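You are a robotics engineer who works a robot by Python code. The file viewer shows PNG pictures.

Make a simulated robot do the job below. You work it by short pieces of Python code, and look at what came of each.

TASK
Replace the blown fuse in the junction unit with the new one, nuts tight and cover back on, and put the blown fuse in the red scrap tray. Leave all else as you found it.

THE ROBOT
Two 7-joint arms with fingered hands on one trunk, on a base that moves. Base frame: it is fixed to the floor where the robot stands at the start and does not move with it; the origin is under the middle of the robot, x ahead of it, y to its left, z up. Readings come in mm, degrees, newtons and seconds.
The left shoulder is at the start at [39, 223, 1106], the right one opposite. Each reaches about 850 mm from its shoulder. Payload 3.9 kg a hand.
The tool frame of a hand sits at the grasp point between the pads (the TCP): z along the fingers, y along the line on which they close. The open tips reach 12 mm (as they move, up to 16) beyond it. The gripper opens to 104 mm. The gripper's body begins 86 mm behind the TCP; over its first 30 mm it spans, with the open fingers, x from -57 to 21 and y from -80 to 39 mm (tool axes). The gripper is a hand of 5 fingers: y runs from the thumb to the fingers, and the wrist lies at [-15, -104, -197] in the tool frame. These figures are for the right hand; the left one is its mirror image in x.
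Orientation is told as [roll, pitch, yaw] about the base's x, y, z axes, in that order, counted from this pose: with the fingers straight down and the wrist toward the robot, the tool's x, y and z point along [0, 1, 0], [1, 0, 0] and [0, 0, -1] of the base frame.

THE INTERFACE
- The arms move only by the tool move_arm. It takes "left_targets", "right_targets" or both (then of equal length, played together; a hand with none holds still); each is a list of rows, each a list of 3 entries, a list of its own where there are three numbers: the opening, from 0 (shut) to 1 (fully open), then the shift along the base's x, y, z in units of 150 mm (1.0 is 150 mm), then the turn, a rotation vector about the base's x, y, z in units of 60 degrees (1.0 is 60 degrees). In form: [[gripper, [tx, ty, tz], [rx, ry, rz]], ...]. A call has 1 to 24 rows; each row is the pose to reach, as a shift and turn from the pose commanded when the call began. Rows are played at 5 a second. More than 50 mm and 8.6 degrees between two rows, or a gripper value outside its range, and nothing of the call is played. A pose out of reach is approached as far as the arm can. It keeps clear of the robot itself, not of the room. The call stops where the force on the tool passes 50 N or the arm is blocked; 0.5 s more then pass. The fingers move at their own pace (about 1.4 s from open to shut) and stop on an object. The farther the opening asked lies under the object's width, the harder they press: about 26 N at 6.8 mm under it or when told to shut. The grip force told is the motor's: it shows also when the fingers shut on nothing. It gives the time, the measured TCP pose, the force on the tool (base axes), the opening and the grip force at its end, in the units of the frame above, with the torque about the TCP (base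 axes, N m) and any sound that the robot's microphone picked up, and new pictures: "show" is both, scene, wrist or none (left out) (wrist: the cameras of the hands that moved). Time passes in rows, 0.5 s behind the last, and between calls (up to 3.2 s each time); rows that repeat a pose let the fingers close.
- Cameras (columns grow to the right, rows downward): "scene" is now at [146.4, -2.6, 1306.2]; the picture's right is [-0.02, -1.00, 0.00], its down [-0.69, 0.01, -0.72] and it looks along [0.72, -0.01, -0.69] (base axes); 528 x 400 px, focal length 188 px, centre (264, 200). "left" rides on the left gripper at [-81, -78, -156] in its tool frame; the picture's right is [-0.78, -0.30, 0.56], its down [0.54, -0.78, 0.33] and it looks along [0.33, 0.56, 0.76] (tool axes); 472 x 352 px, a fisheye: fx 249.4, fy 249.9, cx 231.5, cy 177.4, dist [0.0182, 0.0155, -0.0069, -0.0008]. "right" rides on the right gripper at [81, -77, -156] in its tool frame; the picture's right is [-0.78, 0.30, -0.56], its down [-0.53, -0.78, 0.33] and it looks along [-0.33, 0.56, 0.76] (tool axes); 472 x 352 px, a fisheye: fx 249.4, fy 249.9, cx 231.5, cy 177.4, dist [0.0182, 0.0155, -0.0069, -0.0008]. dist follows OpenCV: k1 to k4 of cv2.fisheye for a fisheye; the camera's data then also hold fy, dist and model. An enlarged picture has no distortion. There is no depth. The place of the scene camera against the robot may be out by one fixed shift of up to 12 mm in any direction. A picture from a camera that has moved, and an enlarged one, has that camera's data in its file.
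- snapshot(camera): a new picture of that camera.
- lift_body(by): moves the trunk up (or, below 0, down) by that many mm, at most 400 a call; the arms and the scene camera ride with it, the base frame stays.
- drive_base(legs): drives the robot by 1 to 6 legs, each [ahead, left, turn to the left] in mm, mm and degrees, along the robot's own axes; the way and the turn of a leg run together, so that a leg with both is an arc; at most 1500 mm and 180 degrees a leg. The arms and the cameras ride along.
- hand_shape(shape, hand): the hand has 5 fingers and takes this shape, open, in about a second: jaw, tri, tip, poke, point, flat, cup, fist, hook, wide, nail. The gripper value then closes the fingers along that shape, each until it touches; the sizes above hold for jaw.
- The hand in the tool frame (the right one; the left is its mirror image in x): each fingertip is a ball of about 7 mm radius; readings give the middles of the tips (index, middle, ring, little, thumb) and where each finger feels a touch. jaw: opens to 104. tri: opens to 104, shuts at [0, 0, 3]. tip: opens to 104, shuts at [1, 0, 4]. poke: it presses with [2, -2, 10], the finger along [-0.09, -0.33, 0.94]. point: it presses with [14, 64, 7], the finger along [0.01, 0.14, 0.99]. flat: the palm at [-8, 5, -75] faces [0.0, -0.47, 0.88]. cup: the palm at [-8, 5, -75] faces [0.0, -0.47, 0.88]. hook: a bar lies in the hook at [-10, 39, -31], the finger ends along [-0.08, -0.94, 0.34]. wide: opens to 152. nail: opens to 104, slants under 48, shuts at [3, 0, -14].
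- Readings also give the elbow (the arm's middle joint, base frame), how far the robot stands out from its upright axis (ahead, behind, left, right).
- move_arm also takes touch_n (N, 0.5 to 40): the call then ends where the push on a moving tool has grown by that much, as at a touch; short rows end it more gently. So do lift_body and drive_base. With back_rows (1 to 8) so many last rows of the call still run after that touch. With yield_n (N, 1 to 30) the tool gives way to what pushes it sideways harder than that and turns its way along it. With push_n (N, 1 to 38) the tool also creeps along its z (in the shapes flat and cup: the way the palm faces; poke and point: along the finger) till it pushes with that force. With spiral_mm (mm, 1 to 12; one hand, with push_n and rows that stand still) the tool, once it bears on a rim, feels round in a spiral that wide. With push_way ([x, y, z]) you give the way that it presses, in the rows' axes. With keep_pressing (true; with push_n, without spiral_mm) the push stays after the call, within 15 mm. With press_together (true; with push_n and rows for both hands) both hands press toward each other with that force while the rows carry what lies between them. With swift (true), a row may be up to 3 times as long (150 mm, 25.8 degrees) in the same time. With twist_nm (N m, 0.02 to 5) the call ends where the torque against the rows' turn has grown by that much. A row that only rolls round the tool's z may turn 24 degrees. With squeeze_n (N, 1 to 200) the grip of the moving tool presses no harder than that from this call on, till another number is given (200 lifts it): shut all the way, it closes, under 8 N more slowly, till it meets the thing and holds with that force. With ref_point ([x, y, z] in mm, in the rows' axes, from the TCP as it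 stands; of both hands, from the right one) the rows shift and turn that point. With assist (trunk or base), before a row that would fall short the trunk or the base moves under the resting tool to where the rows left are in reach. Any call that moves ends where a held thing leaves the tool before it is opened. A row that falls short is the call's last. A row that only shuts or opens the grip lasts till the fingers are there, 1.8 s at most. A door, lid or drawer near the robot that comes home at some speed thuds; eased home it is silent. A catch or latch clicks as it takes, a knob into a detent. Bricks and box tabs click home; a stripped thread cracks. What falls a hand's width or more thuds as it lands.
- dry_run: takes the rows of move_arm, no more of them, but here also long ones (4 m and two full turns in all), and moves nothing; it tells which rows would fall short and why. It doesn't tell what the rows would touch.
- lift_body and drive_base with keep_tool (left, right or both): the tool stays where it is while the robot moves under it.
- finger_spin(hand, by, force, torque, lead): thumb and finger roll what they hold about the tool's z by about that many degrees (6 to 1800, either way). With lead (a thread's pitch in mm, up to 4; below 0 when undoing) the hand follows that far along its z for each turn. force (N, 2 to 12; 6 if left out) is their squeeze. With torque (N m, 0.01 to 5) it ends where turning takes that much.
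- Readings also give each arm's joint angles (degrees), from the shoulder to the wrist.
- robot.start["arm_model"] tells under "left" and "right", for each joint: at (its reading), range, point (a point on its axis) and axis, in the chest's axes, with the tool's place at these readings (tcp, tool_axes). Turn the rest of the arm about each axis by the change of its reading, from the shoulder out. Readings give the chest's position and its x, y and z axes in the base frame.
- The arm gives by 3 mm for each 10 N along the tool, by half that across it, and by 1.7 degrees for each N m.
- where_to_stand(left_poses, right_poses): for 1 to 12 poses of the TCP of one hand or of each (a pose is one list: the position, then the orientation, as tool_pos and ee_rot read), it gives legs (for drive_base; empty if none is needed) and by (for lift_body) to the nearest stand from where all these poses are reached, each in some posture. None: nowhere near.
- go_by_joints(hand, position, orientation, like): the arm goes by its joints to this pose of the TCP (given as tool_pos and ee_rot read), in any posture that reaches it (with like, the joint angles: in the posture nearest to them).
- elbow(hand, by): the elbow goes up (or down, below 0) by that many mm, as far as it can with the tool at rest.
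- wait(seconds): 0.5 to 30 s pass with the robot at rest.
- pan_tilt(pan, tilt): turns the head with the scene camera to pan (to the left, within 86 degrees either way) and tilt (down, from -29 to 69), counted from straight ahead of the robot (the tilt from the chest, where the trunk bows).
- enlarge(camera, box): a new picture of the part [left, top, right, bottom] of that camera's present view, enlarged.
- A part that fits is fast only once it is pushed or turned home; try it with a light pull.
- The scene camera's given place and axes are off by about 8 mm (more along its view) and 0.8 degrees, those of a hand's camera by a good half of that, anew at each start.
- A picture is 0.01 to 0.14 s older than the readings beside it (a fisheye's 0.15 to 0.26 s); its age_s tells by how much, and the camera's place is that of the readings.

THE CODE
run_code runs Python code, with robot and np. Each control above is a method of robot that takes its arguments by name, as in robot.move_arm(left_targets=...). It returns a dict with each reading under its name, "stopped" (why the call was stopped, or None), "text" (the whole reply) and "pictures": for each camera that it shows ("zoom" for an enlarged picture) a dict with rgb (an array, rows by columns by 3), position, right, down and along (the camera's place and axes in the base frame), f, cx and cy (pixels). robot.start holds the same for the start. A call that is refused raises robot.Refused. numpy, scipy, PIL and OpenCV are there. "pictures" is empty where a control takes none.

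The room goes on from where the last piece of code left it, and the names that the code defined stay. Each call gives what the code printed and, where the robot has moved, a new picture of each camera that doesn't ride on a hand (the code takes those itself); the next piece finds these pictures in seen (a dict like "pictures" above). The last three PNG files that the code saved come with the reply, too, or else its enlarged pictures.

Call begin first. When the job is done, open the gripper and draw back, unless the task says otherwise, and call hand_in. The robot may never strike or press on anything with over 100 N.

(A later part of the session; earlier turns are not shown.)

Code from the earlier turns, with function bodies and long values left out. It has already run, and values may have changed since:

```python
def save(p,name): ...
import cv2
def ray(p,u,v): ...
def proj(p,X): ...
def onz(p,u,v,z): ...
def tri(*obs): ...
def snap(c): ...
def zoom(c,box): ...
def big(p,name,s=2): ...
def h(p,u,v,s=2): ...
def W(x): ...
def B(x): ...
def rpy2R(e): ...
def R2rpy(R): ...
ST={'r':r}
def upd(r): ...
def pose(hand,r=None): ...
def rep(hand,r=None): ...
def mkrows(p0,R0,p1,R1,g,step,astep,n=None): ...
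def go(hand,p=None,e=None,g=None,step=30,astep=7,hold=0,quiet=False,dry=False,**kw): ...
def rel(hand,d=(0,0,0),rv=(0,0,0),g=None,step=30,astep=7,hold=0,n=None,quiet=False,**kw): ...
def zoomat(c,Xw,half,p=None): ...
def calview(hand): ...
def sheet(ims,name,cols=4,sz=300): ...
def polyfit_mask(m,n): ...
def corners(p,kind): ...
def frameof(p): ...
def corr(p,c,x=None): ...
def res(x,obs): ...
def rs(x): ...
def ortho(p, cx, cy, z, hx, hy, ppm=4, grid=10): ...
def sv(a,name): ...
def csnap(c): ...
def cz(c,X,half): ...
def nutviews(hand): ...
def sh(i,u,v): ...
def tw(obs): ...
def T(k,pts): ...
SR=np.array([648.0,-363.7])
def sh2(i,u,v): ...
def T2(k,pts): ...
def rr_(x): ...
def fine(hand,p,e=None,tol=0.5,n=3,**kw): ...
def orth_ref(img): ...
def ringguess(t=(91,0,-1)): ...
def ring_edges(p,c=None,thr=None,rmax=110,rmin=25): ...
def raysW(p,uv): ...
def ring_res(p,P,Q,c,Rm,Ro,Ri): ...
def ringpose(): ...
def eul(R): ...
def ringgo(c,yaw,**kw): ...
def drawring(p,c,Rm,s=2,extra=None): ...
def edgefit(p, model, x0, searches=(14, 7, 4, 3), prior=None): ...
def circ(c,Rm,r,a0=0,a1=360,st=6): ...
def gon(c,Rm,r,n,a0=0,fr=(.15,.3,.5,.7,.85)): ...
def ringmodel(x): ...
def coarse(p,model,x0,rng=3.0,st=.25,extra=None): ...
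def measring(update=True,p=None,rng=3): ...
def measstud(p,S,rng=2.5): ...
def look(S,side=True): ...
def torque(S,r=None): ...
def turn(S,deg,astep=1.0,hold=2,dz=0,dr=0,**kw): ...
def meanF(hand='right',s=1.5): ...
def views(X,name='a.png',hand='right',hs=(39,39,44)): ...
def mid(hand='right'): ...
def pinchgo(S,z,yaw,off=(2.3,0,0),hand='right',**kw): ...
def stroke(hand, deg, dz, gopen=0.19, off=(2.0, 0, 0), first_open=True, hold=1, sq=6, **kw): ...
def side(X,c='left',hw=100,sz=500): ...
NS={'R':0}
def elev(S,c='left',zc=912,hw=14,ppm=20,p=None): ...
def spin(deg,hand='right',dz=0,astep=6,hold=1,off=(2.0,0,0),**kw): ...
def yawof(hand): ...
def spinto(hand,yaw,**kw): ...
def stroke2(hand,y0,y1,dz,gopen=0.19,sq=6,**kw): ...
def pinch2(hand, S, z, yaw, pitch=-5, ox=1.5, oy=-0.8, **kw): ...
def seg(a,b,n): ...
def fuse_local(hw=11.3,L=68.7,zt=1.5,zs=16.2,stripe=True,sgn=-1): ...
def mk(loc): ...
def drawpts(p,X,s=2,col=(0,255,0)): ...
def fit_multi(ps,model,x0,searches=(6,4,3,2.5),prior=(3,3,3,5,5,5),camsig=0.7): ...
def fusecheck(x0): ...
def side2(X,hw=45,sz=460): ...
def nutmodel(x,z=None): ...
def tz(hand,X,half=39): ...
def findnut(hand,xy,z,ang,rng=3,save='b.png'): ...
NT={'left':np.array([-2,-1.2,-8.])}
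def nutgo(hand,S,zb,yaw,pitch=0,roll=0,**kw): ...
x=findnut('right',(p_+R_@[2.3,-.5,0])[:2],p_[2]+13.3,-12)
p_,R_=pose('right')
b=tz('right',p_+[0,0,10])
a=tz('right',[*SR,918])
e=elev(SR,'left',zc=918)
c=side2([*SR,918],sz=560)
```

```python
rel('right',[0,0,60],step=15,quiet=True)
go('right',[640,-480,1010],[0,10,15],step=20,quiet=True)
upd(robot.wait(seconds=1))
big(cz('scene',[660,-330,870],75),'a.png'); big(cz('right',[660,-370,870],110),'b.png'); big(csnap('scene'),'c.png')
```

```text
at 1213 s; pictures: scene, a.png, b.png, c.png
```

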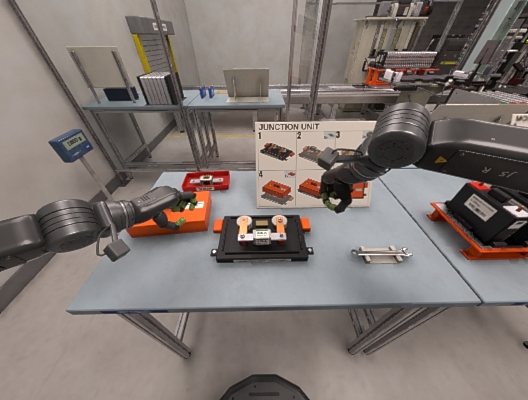

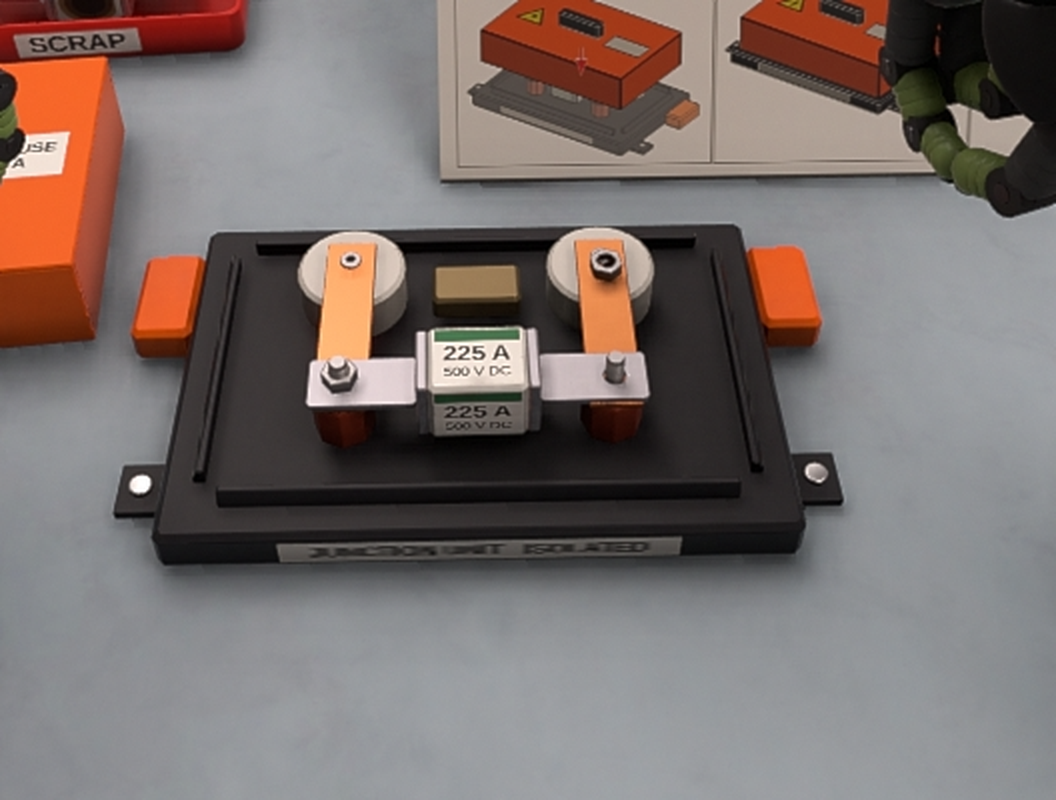

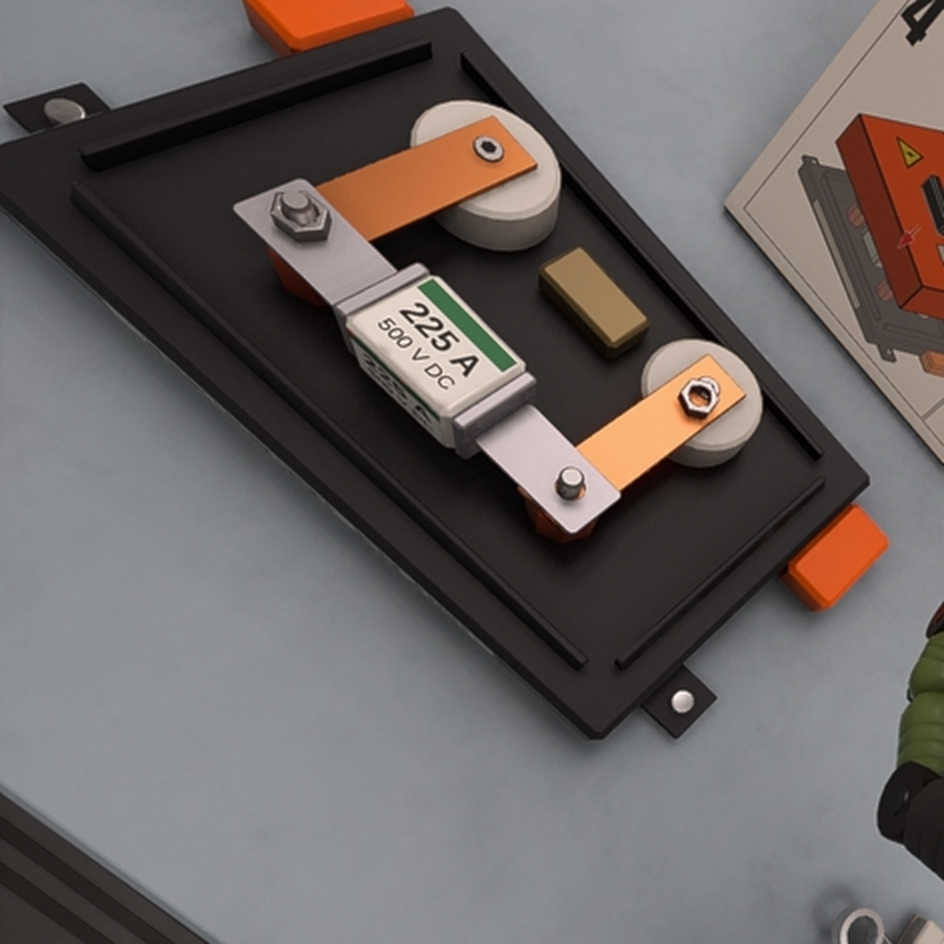

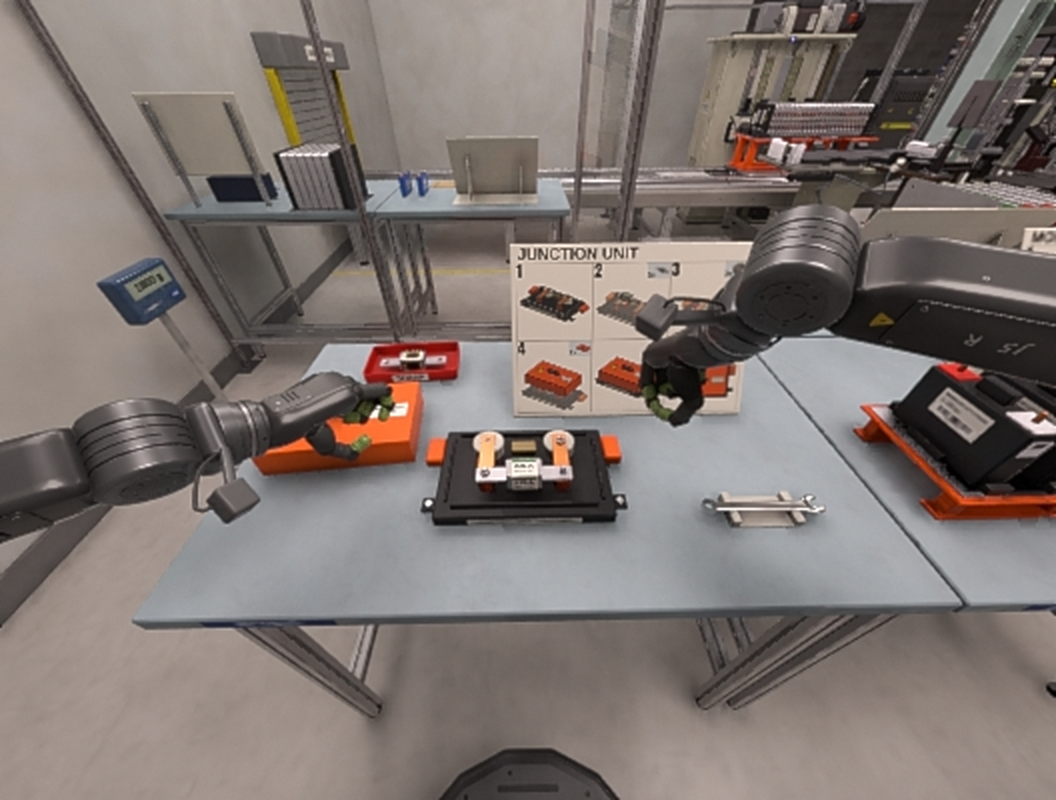

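```python
PN=np.array([710,-364.])
go('right',[700,-410,950],[0,0,10],g=0.22,step=15,quiet=True)
upd(robot.wait(seconds=.5))
a=tz('right',[*PN,903]); e=elev(PN,'left',zc=904); s3=cz('scene',[*PN,903],44)
sv(np.hstack([ortho(a,*PN,905.5,14,14,20,5),e,ortho(s3,*PN,905.5,14,14,20,5)]),'a.png'); big(a,'b.png')
```

```text
at 1215 s; pictures: scene, a.png, b.png
```

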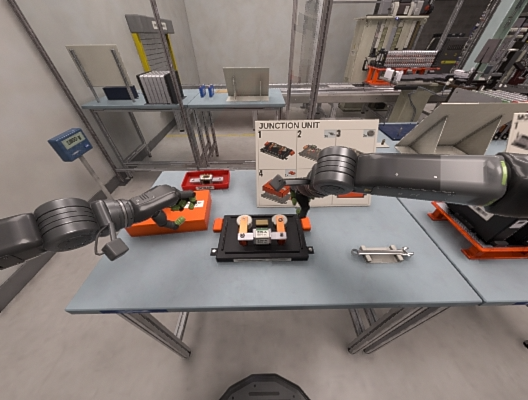

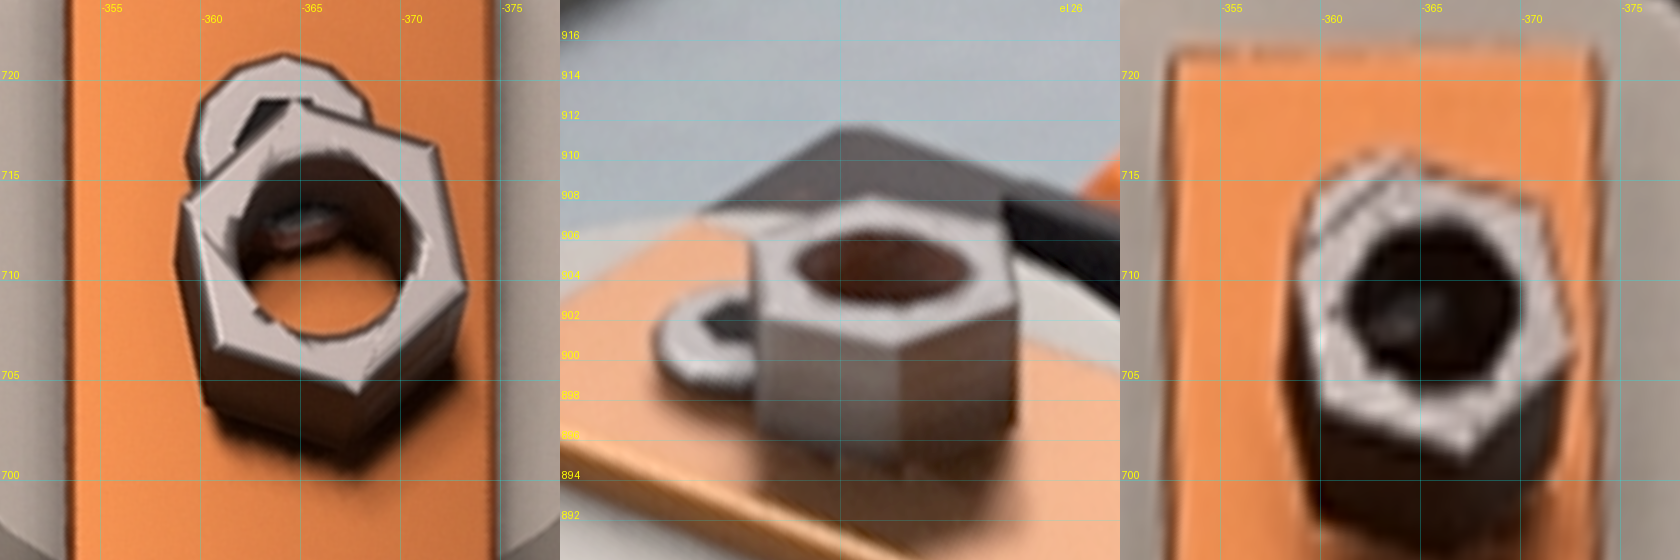

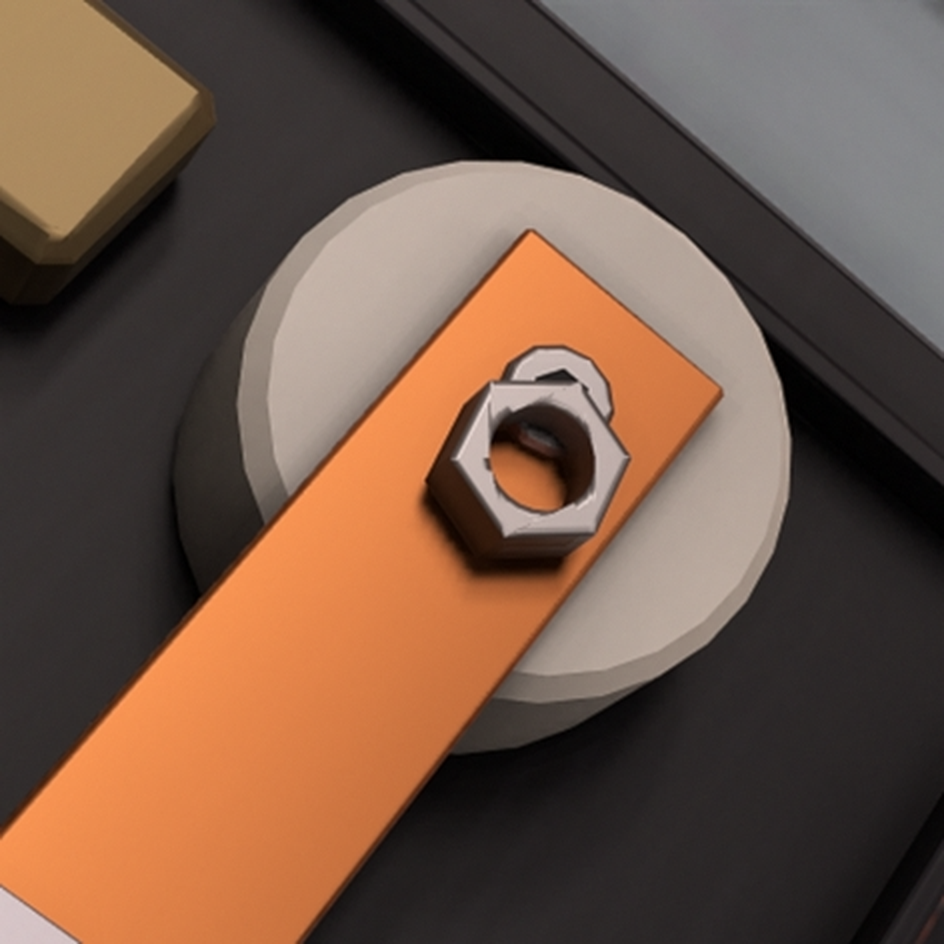

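```python
pinch2('right',[711,-366],925,-18.5,pitch=0,ox=2.5,step=8,astep=5,hold=1,quiet=True)
x=findnut('right',[711,-366],905.5,11.5)
pinch2('right',x[:2],908,-18.5,pitch=0,ox=2.5,step=3,hold=2)
x=findnut('right',x[:2],905.5,11.5)
```

```text
nut [ 710.03 -365.72   13.24] q 0.69 in tool [ 0.44  0.14 13.9 ]
right t 1219.4 p [ 710.5  -369.74  901.5 ] rpy [  0.2  -0.3 -18.9] F [-0.46  0.43  0.3 ] M [ 0.01  0.05 -0.02] w 22.6 gf 0.0 stop None
    right joints allow a turn about the tool's z of: [110.0, -70.0]
nut [ 710.45 -366.97   13.12] q 0.75 in tool [ 2.61 -0.92 -3.9 ]
at 1220 s; pictures: scene, b.png
```

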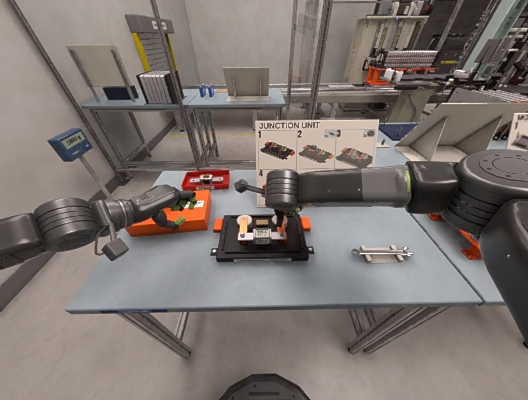

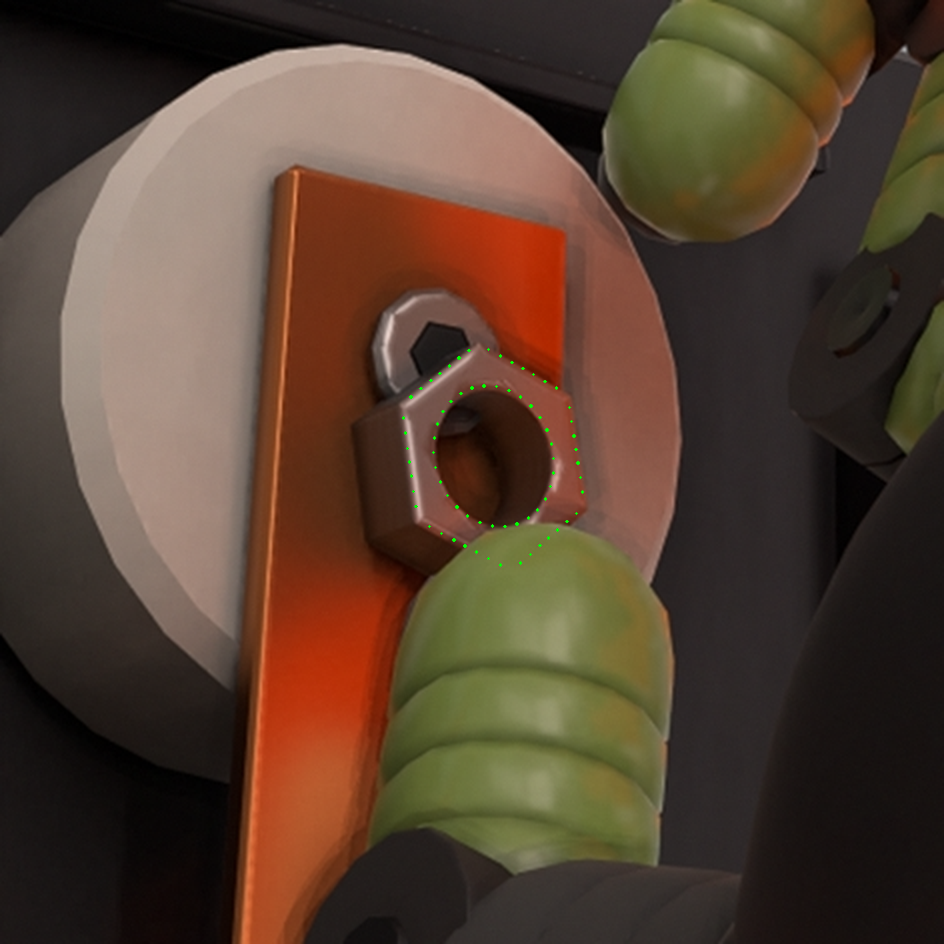

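```python
rel('right',[0,0,-13],step=1.0,touch_n=2.5)
rel('right',g=0.22,hold=4,push_n=3,quiet=True)
rel('right',g=0.0,hold=4,push_n=3,squeeze_n=5); print(ST['r']['right_fingertips'])
e0=elev(PN,'left',zc=906)
rel('right',[0,0,7],step=3.5,hold=2); print(ST['r']['right_fingertips'])
p_,R_=pose('right'); b=tz('right',p_+[0,0,10]); e1=elev(PN,'left',zc=906)
sv(np.hstack([e0,e1,cv2.resize(b['rgb'],(560,560))]),'a.png')
```

```text
right t 1223.0 p [ 709.22 -370.37  892.  ] rpy [  0.2  -0.3 -18.9] F [ 0.51 -0.34  2.3 ] M [ 0.02  0.01 -0.03] w 22.7 gf 0.0 stop stopped in row 13 (right hand): the force on the tool changed by as much as was asked; the commanded pose now lies on the row's line, as far along as the tool got
    right_touch: [[6.4, 14.1, -7.5], -, -, -, -]
    right joints allow a turn about the tool's z of: [110.0, -70.0]
    stopped in row 13 (right hand): the force on the tool changed by as much as was asked; the commanded pose now lies on the row's line, as far along as the tool got
right t 1226.2 p [ 709.33 -370.86  891.6 ] rpy [  0.2  -0.4 -18.9] F [ 0.09 -1.25  3.2 ] M [-0.02 -0.04 -0.03] w 9.3 gf 4.2 stop None
    right_touch: [[4.2, 8.1, -10.3], -, -, -, [2.7, -7.8, -13.1]]
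    right joints allow a turn about the tool's z of: [110.0, -70.0]
[[3.7, 10.2, -13.4], [-8.5, -3.7, -57.1], [-25.0, -5.6, -63.7], [-35.8, -7.4, -69.1], [2.8, -13.6, -15.9]]
right t 1227.1 p [ 710.13 -368.36  896.8 ] rpy [  0.2  -0.3 -18.9] F [-0.32  0.26 -0.5 ] M [ 0.02 -0.02  0.01] w 8.6 gf 5.3 stop None
    right_touch: [[2.7, 5.5, -10.7], -, -, -, [3.3, -7.9, -13.3]]
    right joints allow a turn about the tool's z of: [110.0, -70.0]
[[3.7, 10.2, -13.4], [-8.5, -3.7, -57.1], [-25.0, -5.6, -64.5], [-35.8, -7.4, -69.1], [2.8, -13.6, -15.9]]
at 1227 s; pictures: scene, a.png
```

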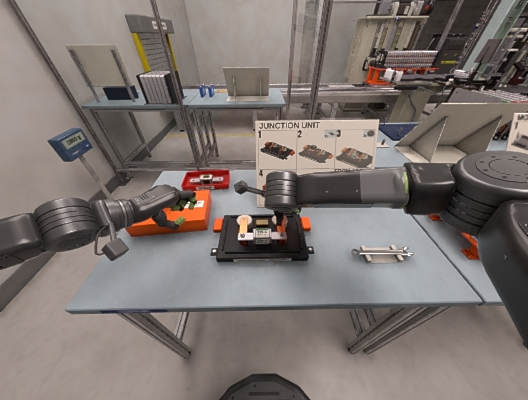

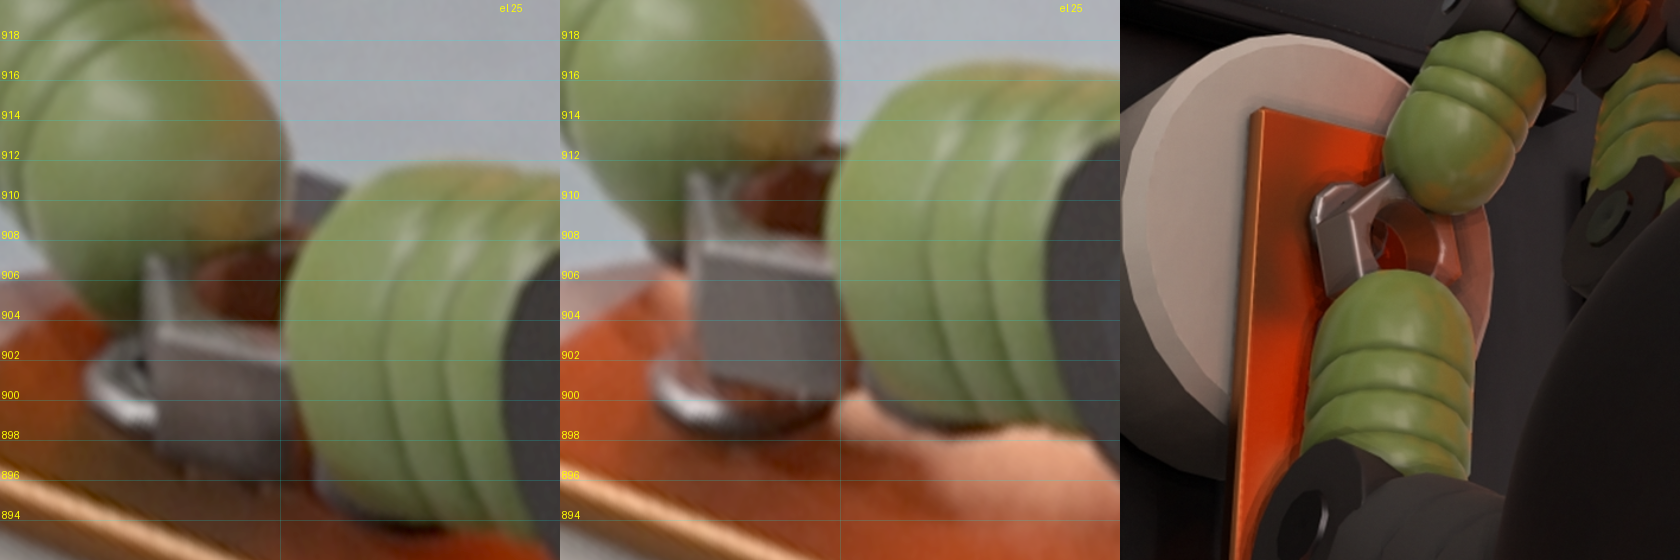

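```python
NT['right']=np.array([2.9,-1.5,-8.])
rel('right',[0,0,15],step=5,quiet=True)
nutgo('right',SR,918.5,12,step=5,astep=3,hold=1); print(ST['r']['right_fingertips'])
a=tz('right',[*SR,918]); e=elev(SR,'left',zc=918); c=side2([*SR,918],sz=560)
sv(np.hstack([e,c]),'b.png'); big(a,'a.png')
```

```text
right t 1231.1 p [ 649.38 -366.83  912.1 ] rpy [-0.7 -0.1 12. ] F [-0.29  0.57  0.  ] M [-0.01  0.   -0.01] w 8.4 gf 5.2 stop None
    right_touch: [[1.5, 5.5, -9.3], -, -, -, [3.9, -7.9, -11.3]]
    right joints allow a turn about the tool's z of: [310.0, -40.0]
[[3.3, 10.9, -14.1], [-8.5, -3.7, -57.1], [-25.0, -5.6, -64.5], [-35.8, -7.4, -69.1], [3.9, -14.2, -15.1]]
at 1231 s; pictures: scene, b.png, a.png
```

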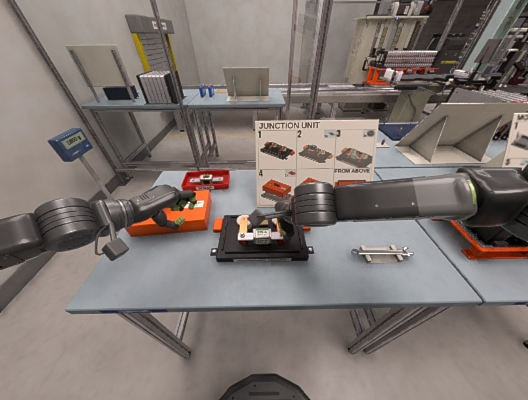

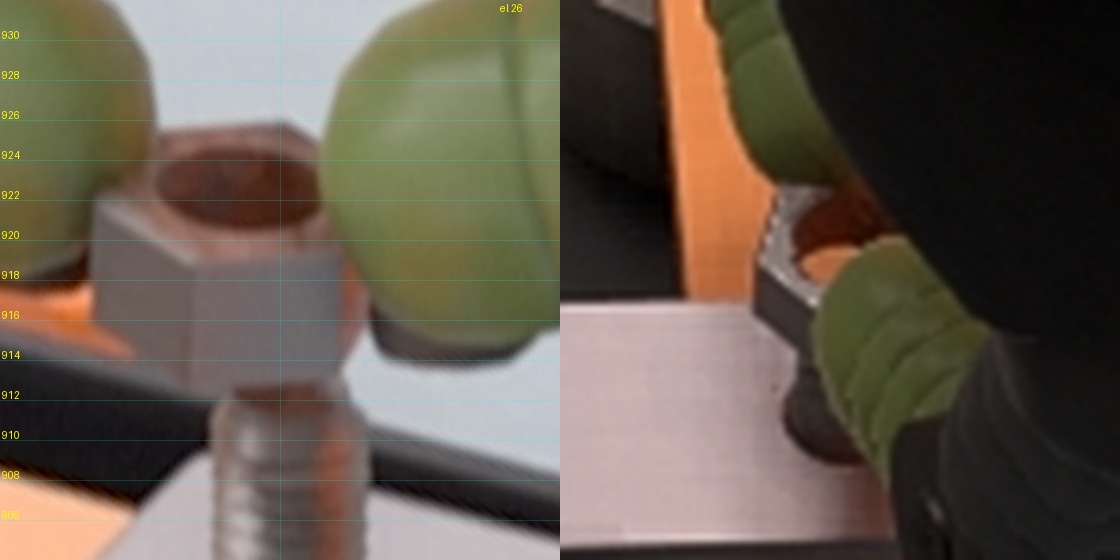

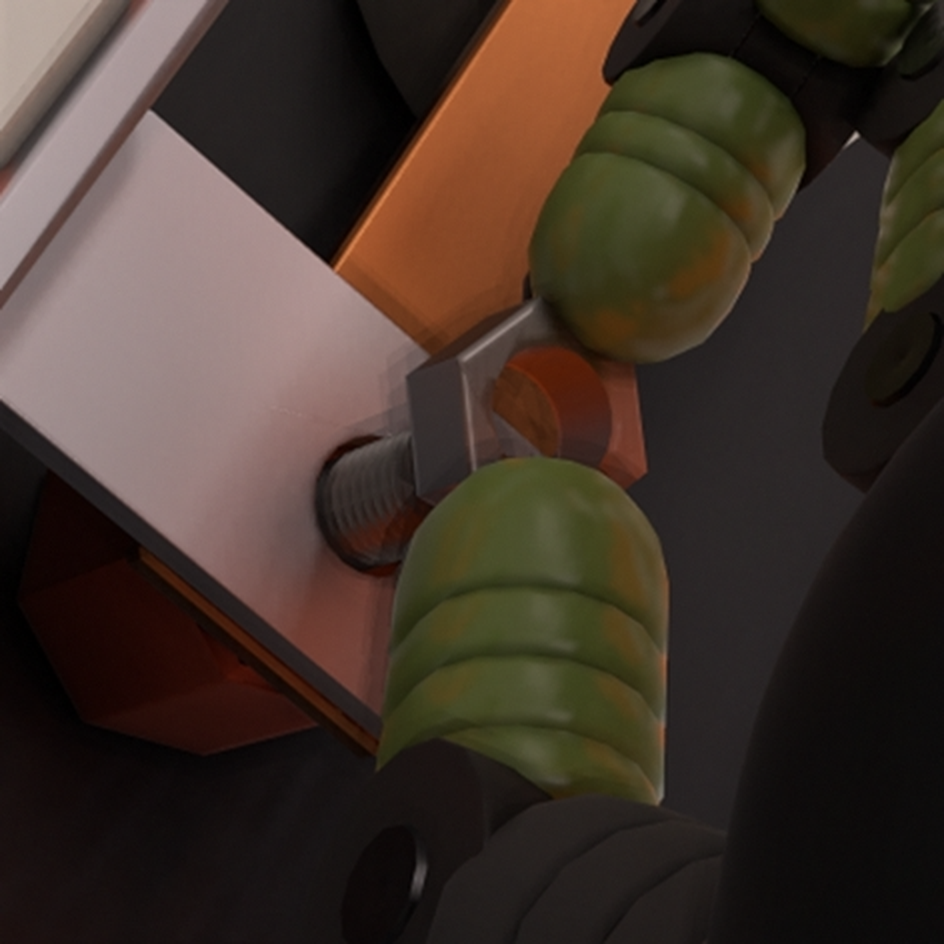

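```python
rel('right',[-2.9,-0.8,-1.5],step=1.5,hold=2); print(ST['r']['right_fingertips'])
a=tz('right',[*SR,918]); e=elev(SR,'left',zc=918); c=side2([*SR,918],sz=560)
sv(np.hstack([e,c]),'b.png'); big(a,'a.png')
```

```text
right t 1232.1 p [ 646.3  -367.08  909.1 ] rpy [-0.6  0.  11.9] F [-0.1   0.26 -0.1 ] M [-0.03  0.   -0.01] w 8.4 gf 5.0 stop None
    right_touch: [[2.2, 5.3, -9.3], -, -, -, [3.5, -8.1, -12.4]]
    right joints allow a turn about the tool's z of: [310.0, -40.0]
[[3.3, 10.9, -14.1], [-8.5, -3.7, -57.1], [-25.0, -5.6, -64.5], [-35.8, -7.4, -69.1], [3.9, -14.2, -15.1]]
at 1232 s; pictures: scene, b.png, a.png
```

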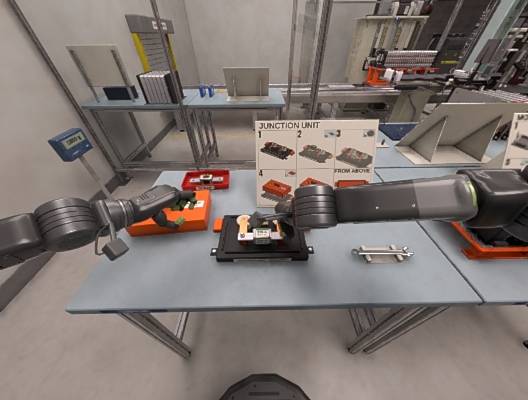

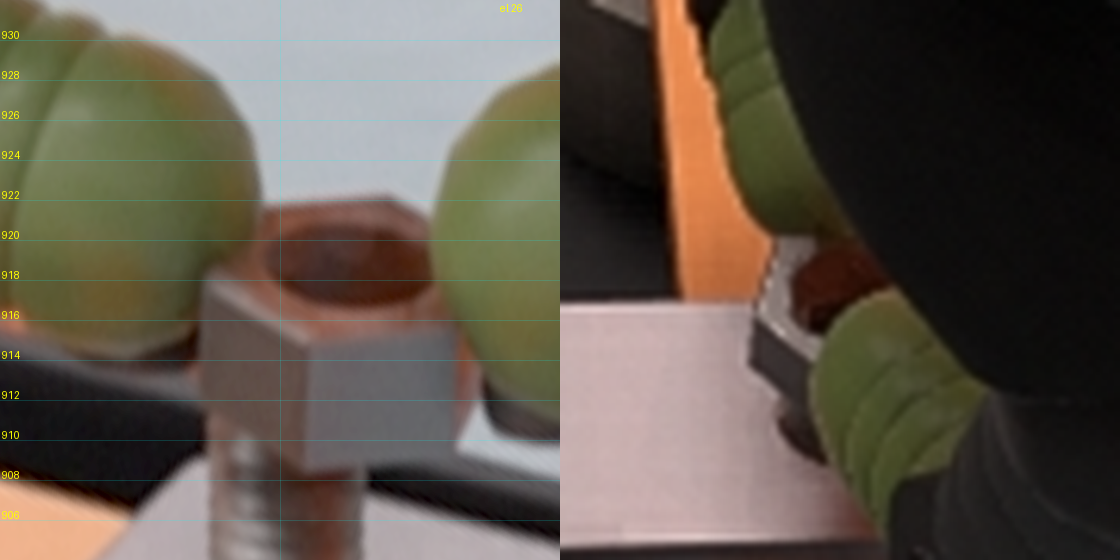

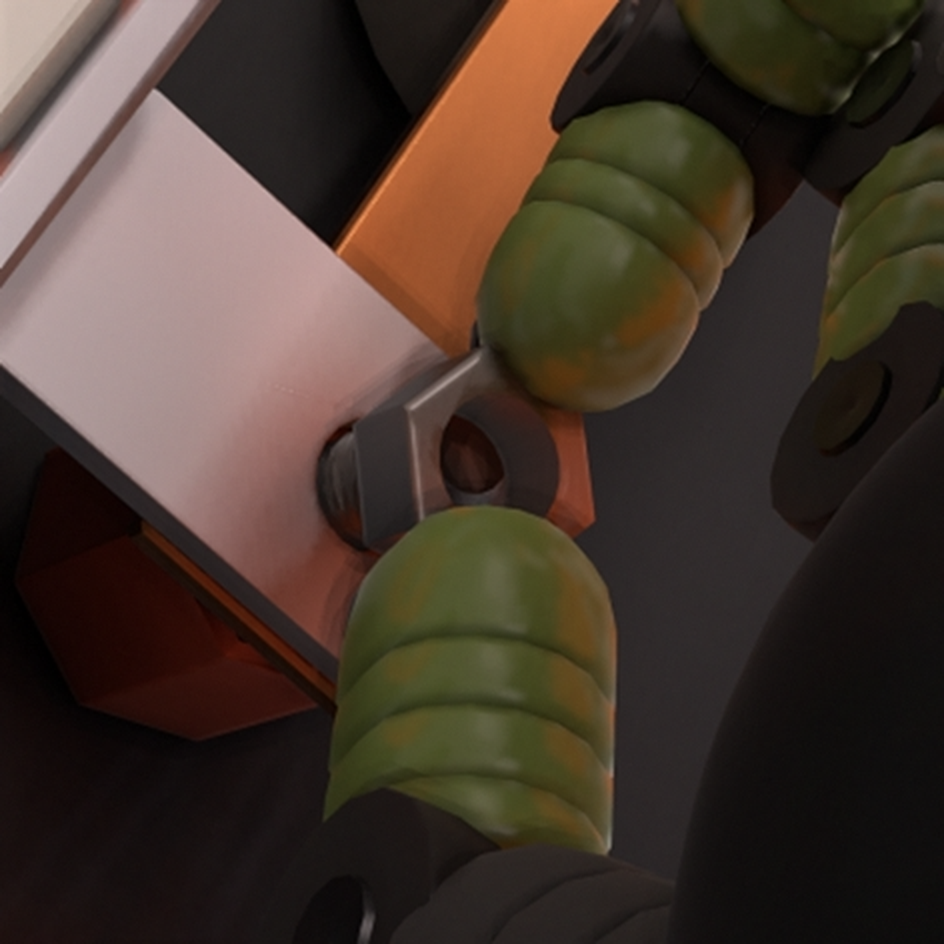

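```python
rel('right',[2.6,0.9,1.0],step=1.5,hold=2); upd(robot.wait(seconds=.5)); print(ST['r']['right_fingertips'])
a=tz('right',[*SR,918]); e=elev(SR,'left',zc=918); c=side2([*SR,918],sz=560)
sv(np.hstack([e,c]),'b.png'); big(a,'a.png')
```

```text
right t 1233.0 p [ 648.18 -366.07  909.5 ] rpy [-0.6  0.  11.9] F [-0.95  0.32  0.2 ] M [ 0.03 -0.   -0.01] w 8.4 gf 5.1 stop None
    right_touch: [[2.6, 5.7, -10.1], -, -, -, [2.4, -7.6, -12.5]]
    right joints allow a turn about the tool's z of: [310.0, -40.0]
[[3.3, 10.9, -14.1], [-8.5, -3.7, -57.1], [-25.0, -5.6, -64.5], [-35.8, -7.4, -69.1], [3.9, -14.2, -15.1]]
at 1234 s; pictures: scene, b.png, a.png
```

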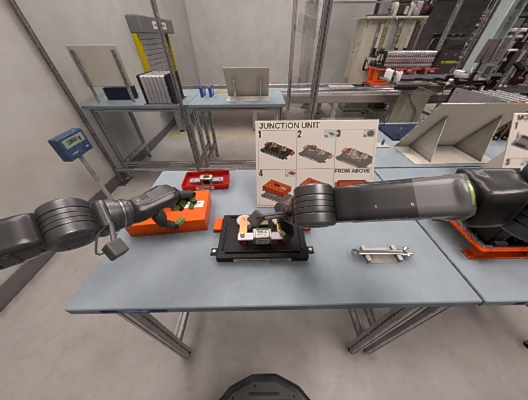

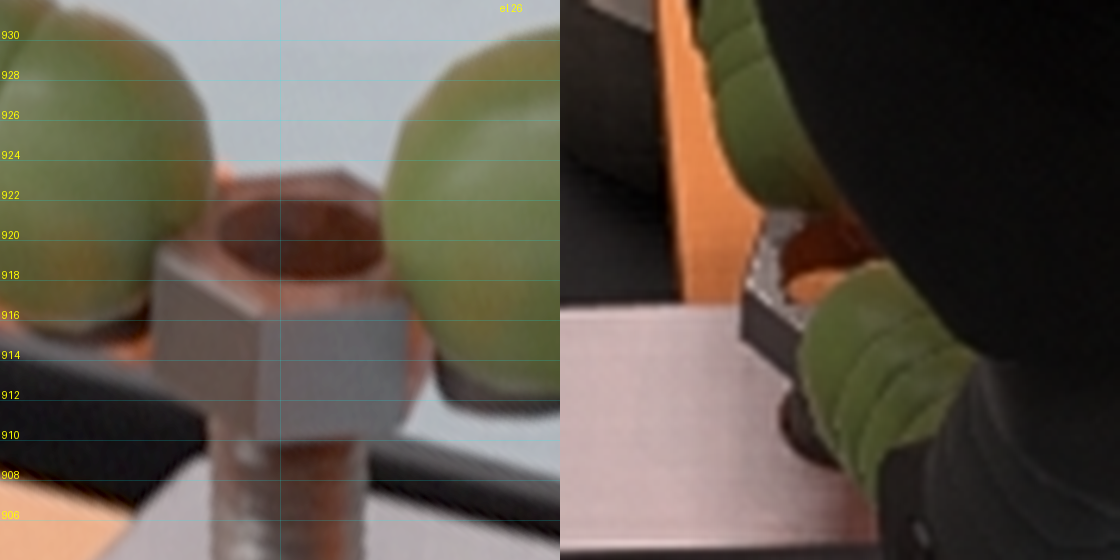

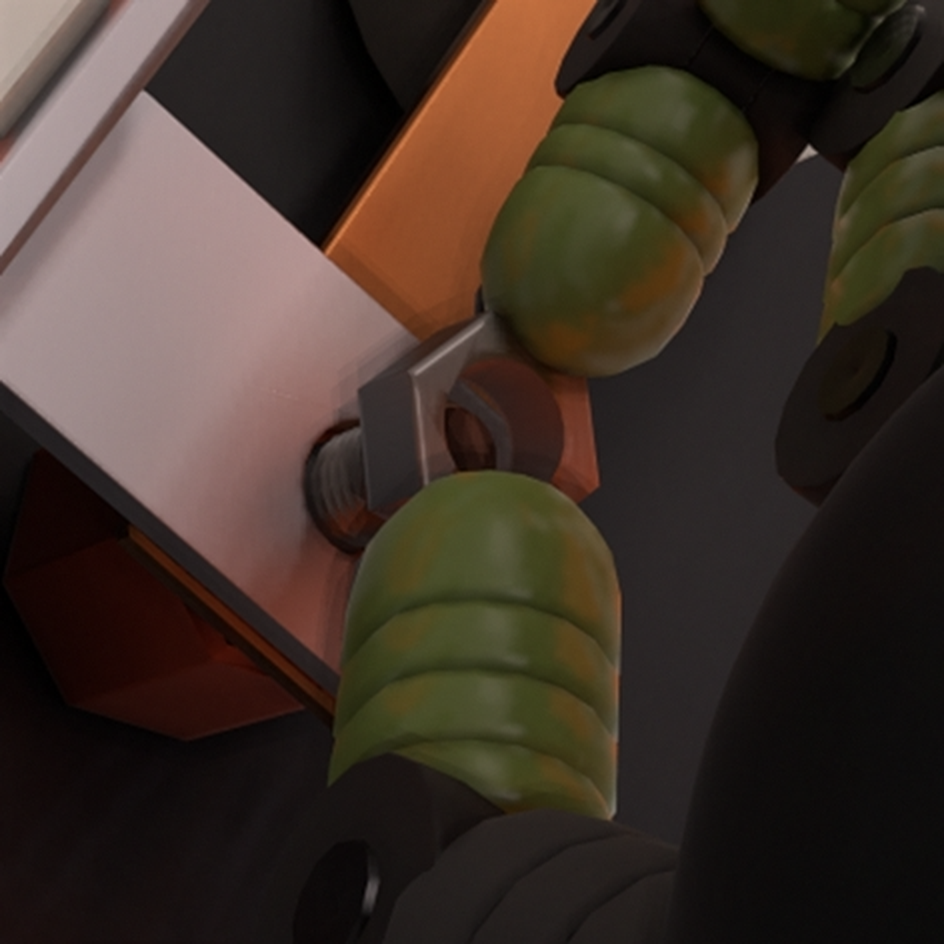

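```python
rel('right',[0.6,-1.2,0],step=1.5,hold=2,quiet=True)
rel('right',[0,0,-5],step=0.7,touch_n=2.5)
ims=[elev(SR,'left')]
if not ST['r']['stopped']:
    rel('right',[0,0,-5],step=0.7,touch_n=2.5)
upd(robot.wait(seconds=.5))
ims.append(elev(SR,'left')); ims.append(cv2.resize(tz('right',[*SR,912])['rgb'],(560,560))); sv(np.hstack(ims),'a.png')
```

```text
right t 1236.3 p [ 649.25 -366.88  905.2 ] rpy [-0.6  0.  11.9] F [-0.14 -1.03 -0.2 ] M [ 0.02  0.   -0.01] w 8.4 gf 4.6 stop None
    right_touch: [[2.6, 5.5, -9.5], -, -, -, [2.4, -8.1, -12.4]]
    right joints allow a turn about the tool's z of: [310.0, -40.0]
right t 1238.1 p [ 650.85 -366.73  902.  ] rpy [-0.6  0.  11.9] F [-0.32  0.26  1.6 ] M [-0.01  0.04  0.01] w 8.5 gf 4.7 stop stopped in row 6 (right hand): the force on the tool changed by as much as was asked; the commanded pose now lies on the row's line, as far along as the tool got
    right_touch: [[0.2, 5.1, -9.0], -, -, -, [2.1, -7.7, -9.6]]
    right joints allow a turn about the tool's z of: [310.0, -40.0]
    stopped in row 6 (right hand): the force on the tool changed by as much as was asked; the commanded pose now lies on the row's line, as far along as the tool got
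at 1239 s; pictures: scene, a.png
```

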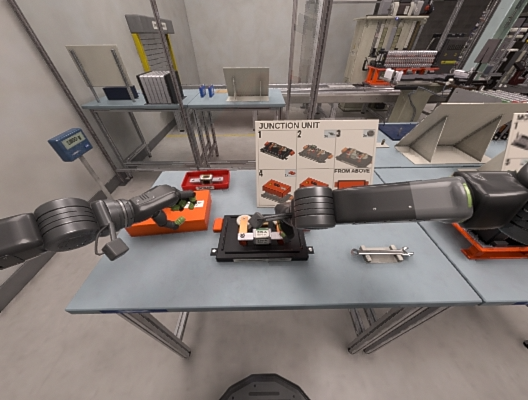

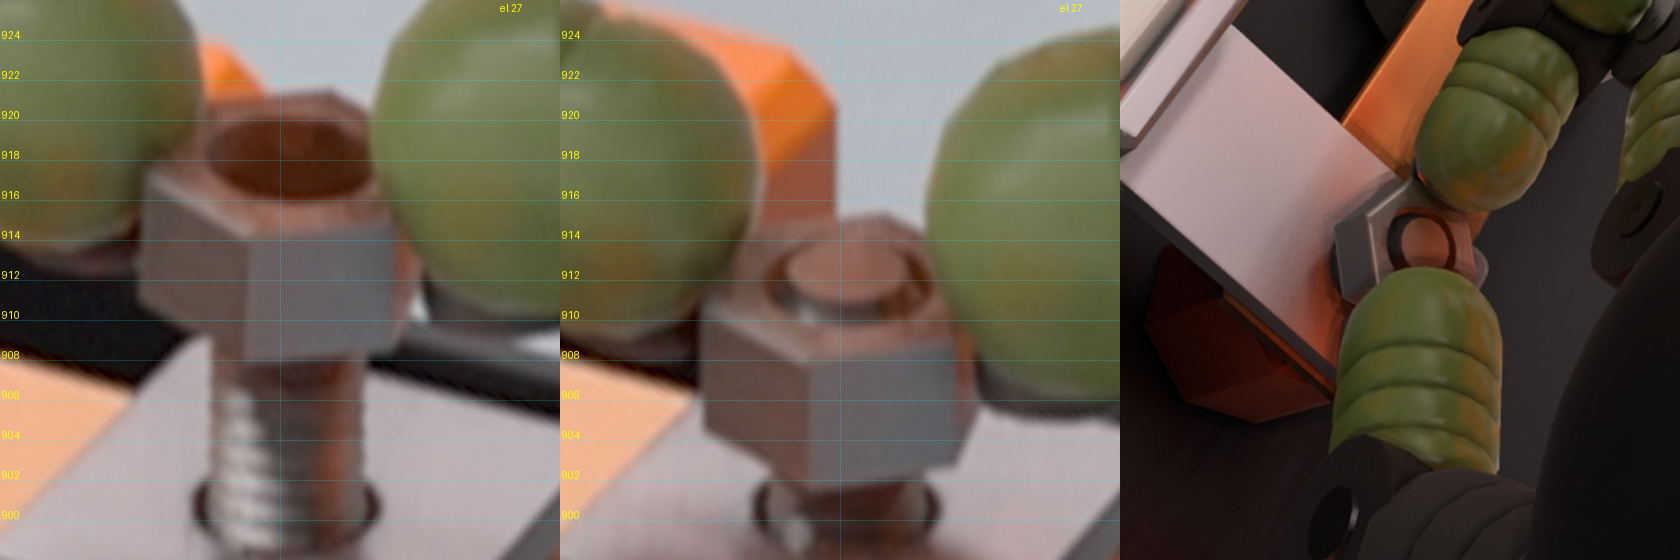

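```python
spinto('right',-24,dz=-0.8)
rel('right',g=0.19,hold=1,quiet=True)
pinchgo(SR+[0.5,0],900.2,-24,off=(2,-0.8,0),step=1,hold=1)
NS['Ron']=0; ims=[]
for i in range(12):
    r=stroke2('right',36,-24,-0.16); NS['Ron']+=1
    if r['stopped']: break
    if i%6==5:
        rel('right',g=0.19,quiet=True); spinto('right',36,hold=2); ims.append(elev(SR,'left'))
sv(np.hstack(ims),'a.png'); print(NS)
```

```text
right t 1242.6 p [ 648.99 -367.2   901.7 ] rpy [ -0.1   0.2 -24.1] F [ 0.44 -0.97  0.1 ] M [ 0.   -0.04 -0.01] w 19.8 gf 0.1 stop None
    right joints allow a turn about the tool's z of: [270.0, -80.0]
p [ 647.8  -366.67  899.8 ] yaw -24.1 F [-2.06 -2.14  1.8 ] Mz 0.0 w 7.9 [3.8, 10.8, -13.3] [1.5, -13.9, -14.8] [[1.1, 4.5, -8.0], [3.5, -9.5, -10.7]] []
p [ 647.15 -365.93  901.2 ] yaw -24.4 F [-1.35 -3.23  0.6 ] Mz 0.03 w 8.2 [3.0, 11.5, -13.1] [1.7, -13.1, -14.8] [[0.7, 5.2, -8.2], [3.6, -8.0, -10.9]] []
p [ 646.99 -366.52  901.4 ] yaw -24.0 F [-2.45 -2.51  2.5 ] Mz -0.01 w 8.1 [3.6, 10.3, -12.8] [1.1, -13.7, -14.7] [[0.9, 5.2, -7.7], [2.9, -8.3, -11.0]] []
p [ 648.19 -367.28  902.1 ] yaw -23.5 F [-3.4 -3.4  4.8] Mz 0.01 w 8.0 [3.5, 10.0, -13.5] [2.1, -12.8, -16.0] [[1.0, 4.7, -8.3], [3.1, -7.3, -9.8]] []
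p [ 646.26 -366.19  901.6 ] yaw -23.9 F [-0.17 -3.54  4.2 ] Mz 0.05 w 8.9 [3.7, 11.2, -12.9] [1.4, -12.8, -16.6] [[1.7, 6.2, -7.8], [4.0, -8.0, -10.1]] []
p [ 646.51 -367.84  900.7 ] yaw -23.8 F [-3.01 -2.04  2.  ] Mz 0.02 w 8.4 [2.7, 11.7, -13.2] [3.1, -13.0, -16.0] [[1.0, 6.1, -8.0], [4.6, -8.0, -10.1]] []
p [ 646.5  -365.42  900.  ] yaw -24.2 F [-3.83 -1.67  3.5 ] Mz 0.01 w 7.6 [3.0, 10.0, -13.2] [2.3, -12.9, -15.5] [[1.6, 5.3, -8.3], [2.8, -7.8, -9.6]] []
p [ 647.62 -366.58  900.4 ] yaw -23.8 F [-2.5  -2.38  2.8 ] Mz 0.02 w 7.9 [3.3, 9.9, -13.1] [1.9, -13.3, -14.0] [[1.2, 5.4, -7.4], [3.2, -8.0, -9.6]] []
p [ 647.42 -367.04  899.9 ] yaw -23.6 F [-2.55 -4.44  4.3 ] Mz 0.02 w 6.9 [3.3, 9.6, -13.0] [1.9, -13.4, -14.3] [[1.3, 5.1, -8.1], [4.2, -9.3, -9.9]] []
p [ 647.71 -367.61  900.4 ] yaw -24.1 F [-3.16 -1.65  2.4 ] Mz 0.03 w 7.6 [3.2, 10.3, -13.4] [1.5, -13.0, -14.7] [[1.2, 4.5, -7.7], [3.3, -7.7, -9.8]] []
p [ 647.03 -368.62  899.5 ] yaw -23.7 F [-2.09 -2.68  3.  ] Mz 0.04 w 8.4 [3.9, 9.8, -12.5] [1.6, -12.9, -15.2] [[1.1, 4.6, -7.6], [4.4, -7.9, -10.1]] []
p [ 648.06 -367.55  898.7 ] yaw -23.6 F [-2.28 -4.57  3.3 ] Mz -0.01 w 7.1 [3.7, 9.1, -12.9] [1.5, -13.5, -14.9] [[1.0, 4.9, -8.5], [3.1, -8.0, -9.3]] []
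{'R': 35, 'L': 26, 'Lon': 25, 'Ron': 12}
at 1344 s; pictures: scene, a.png
```

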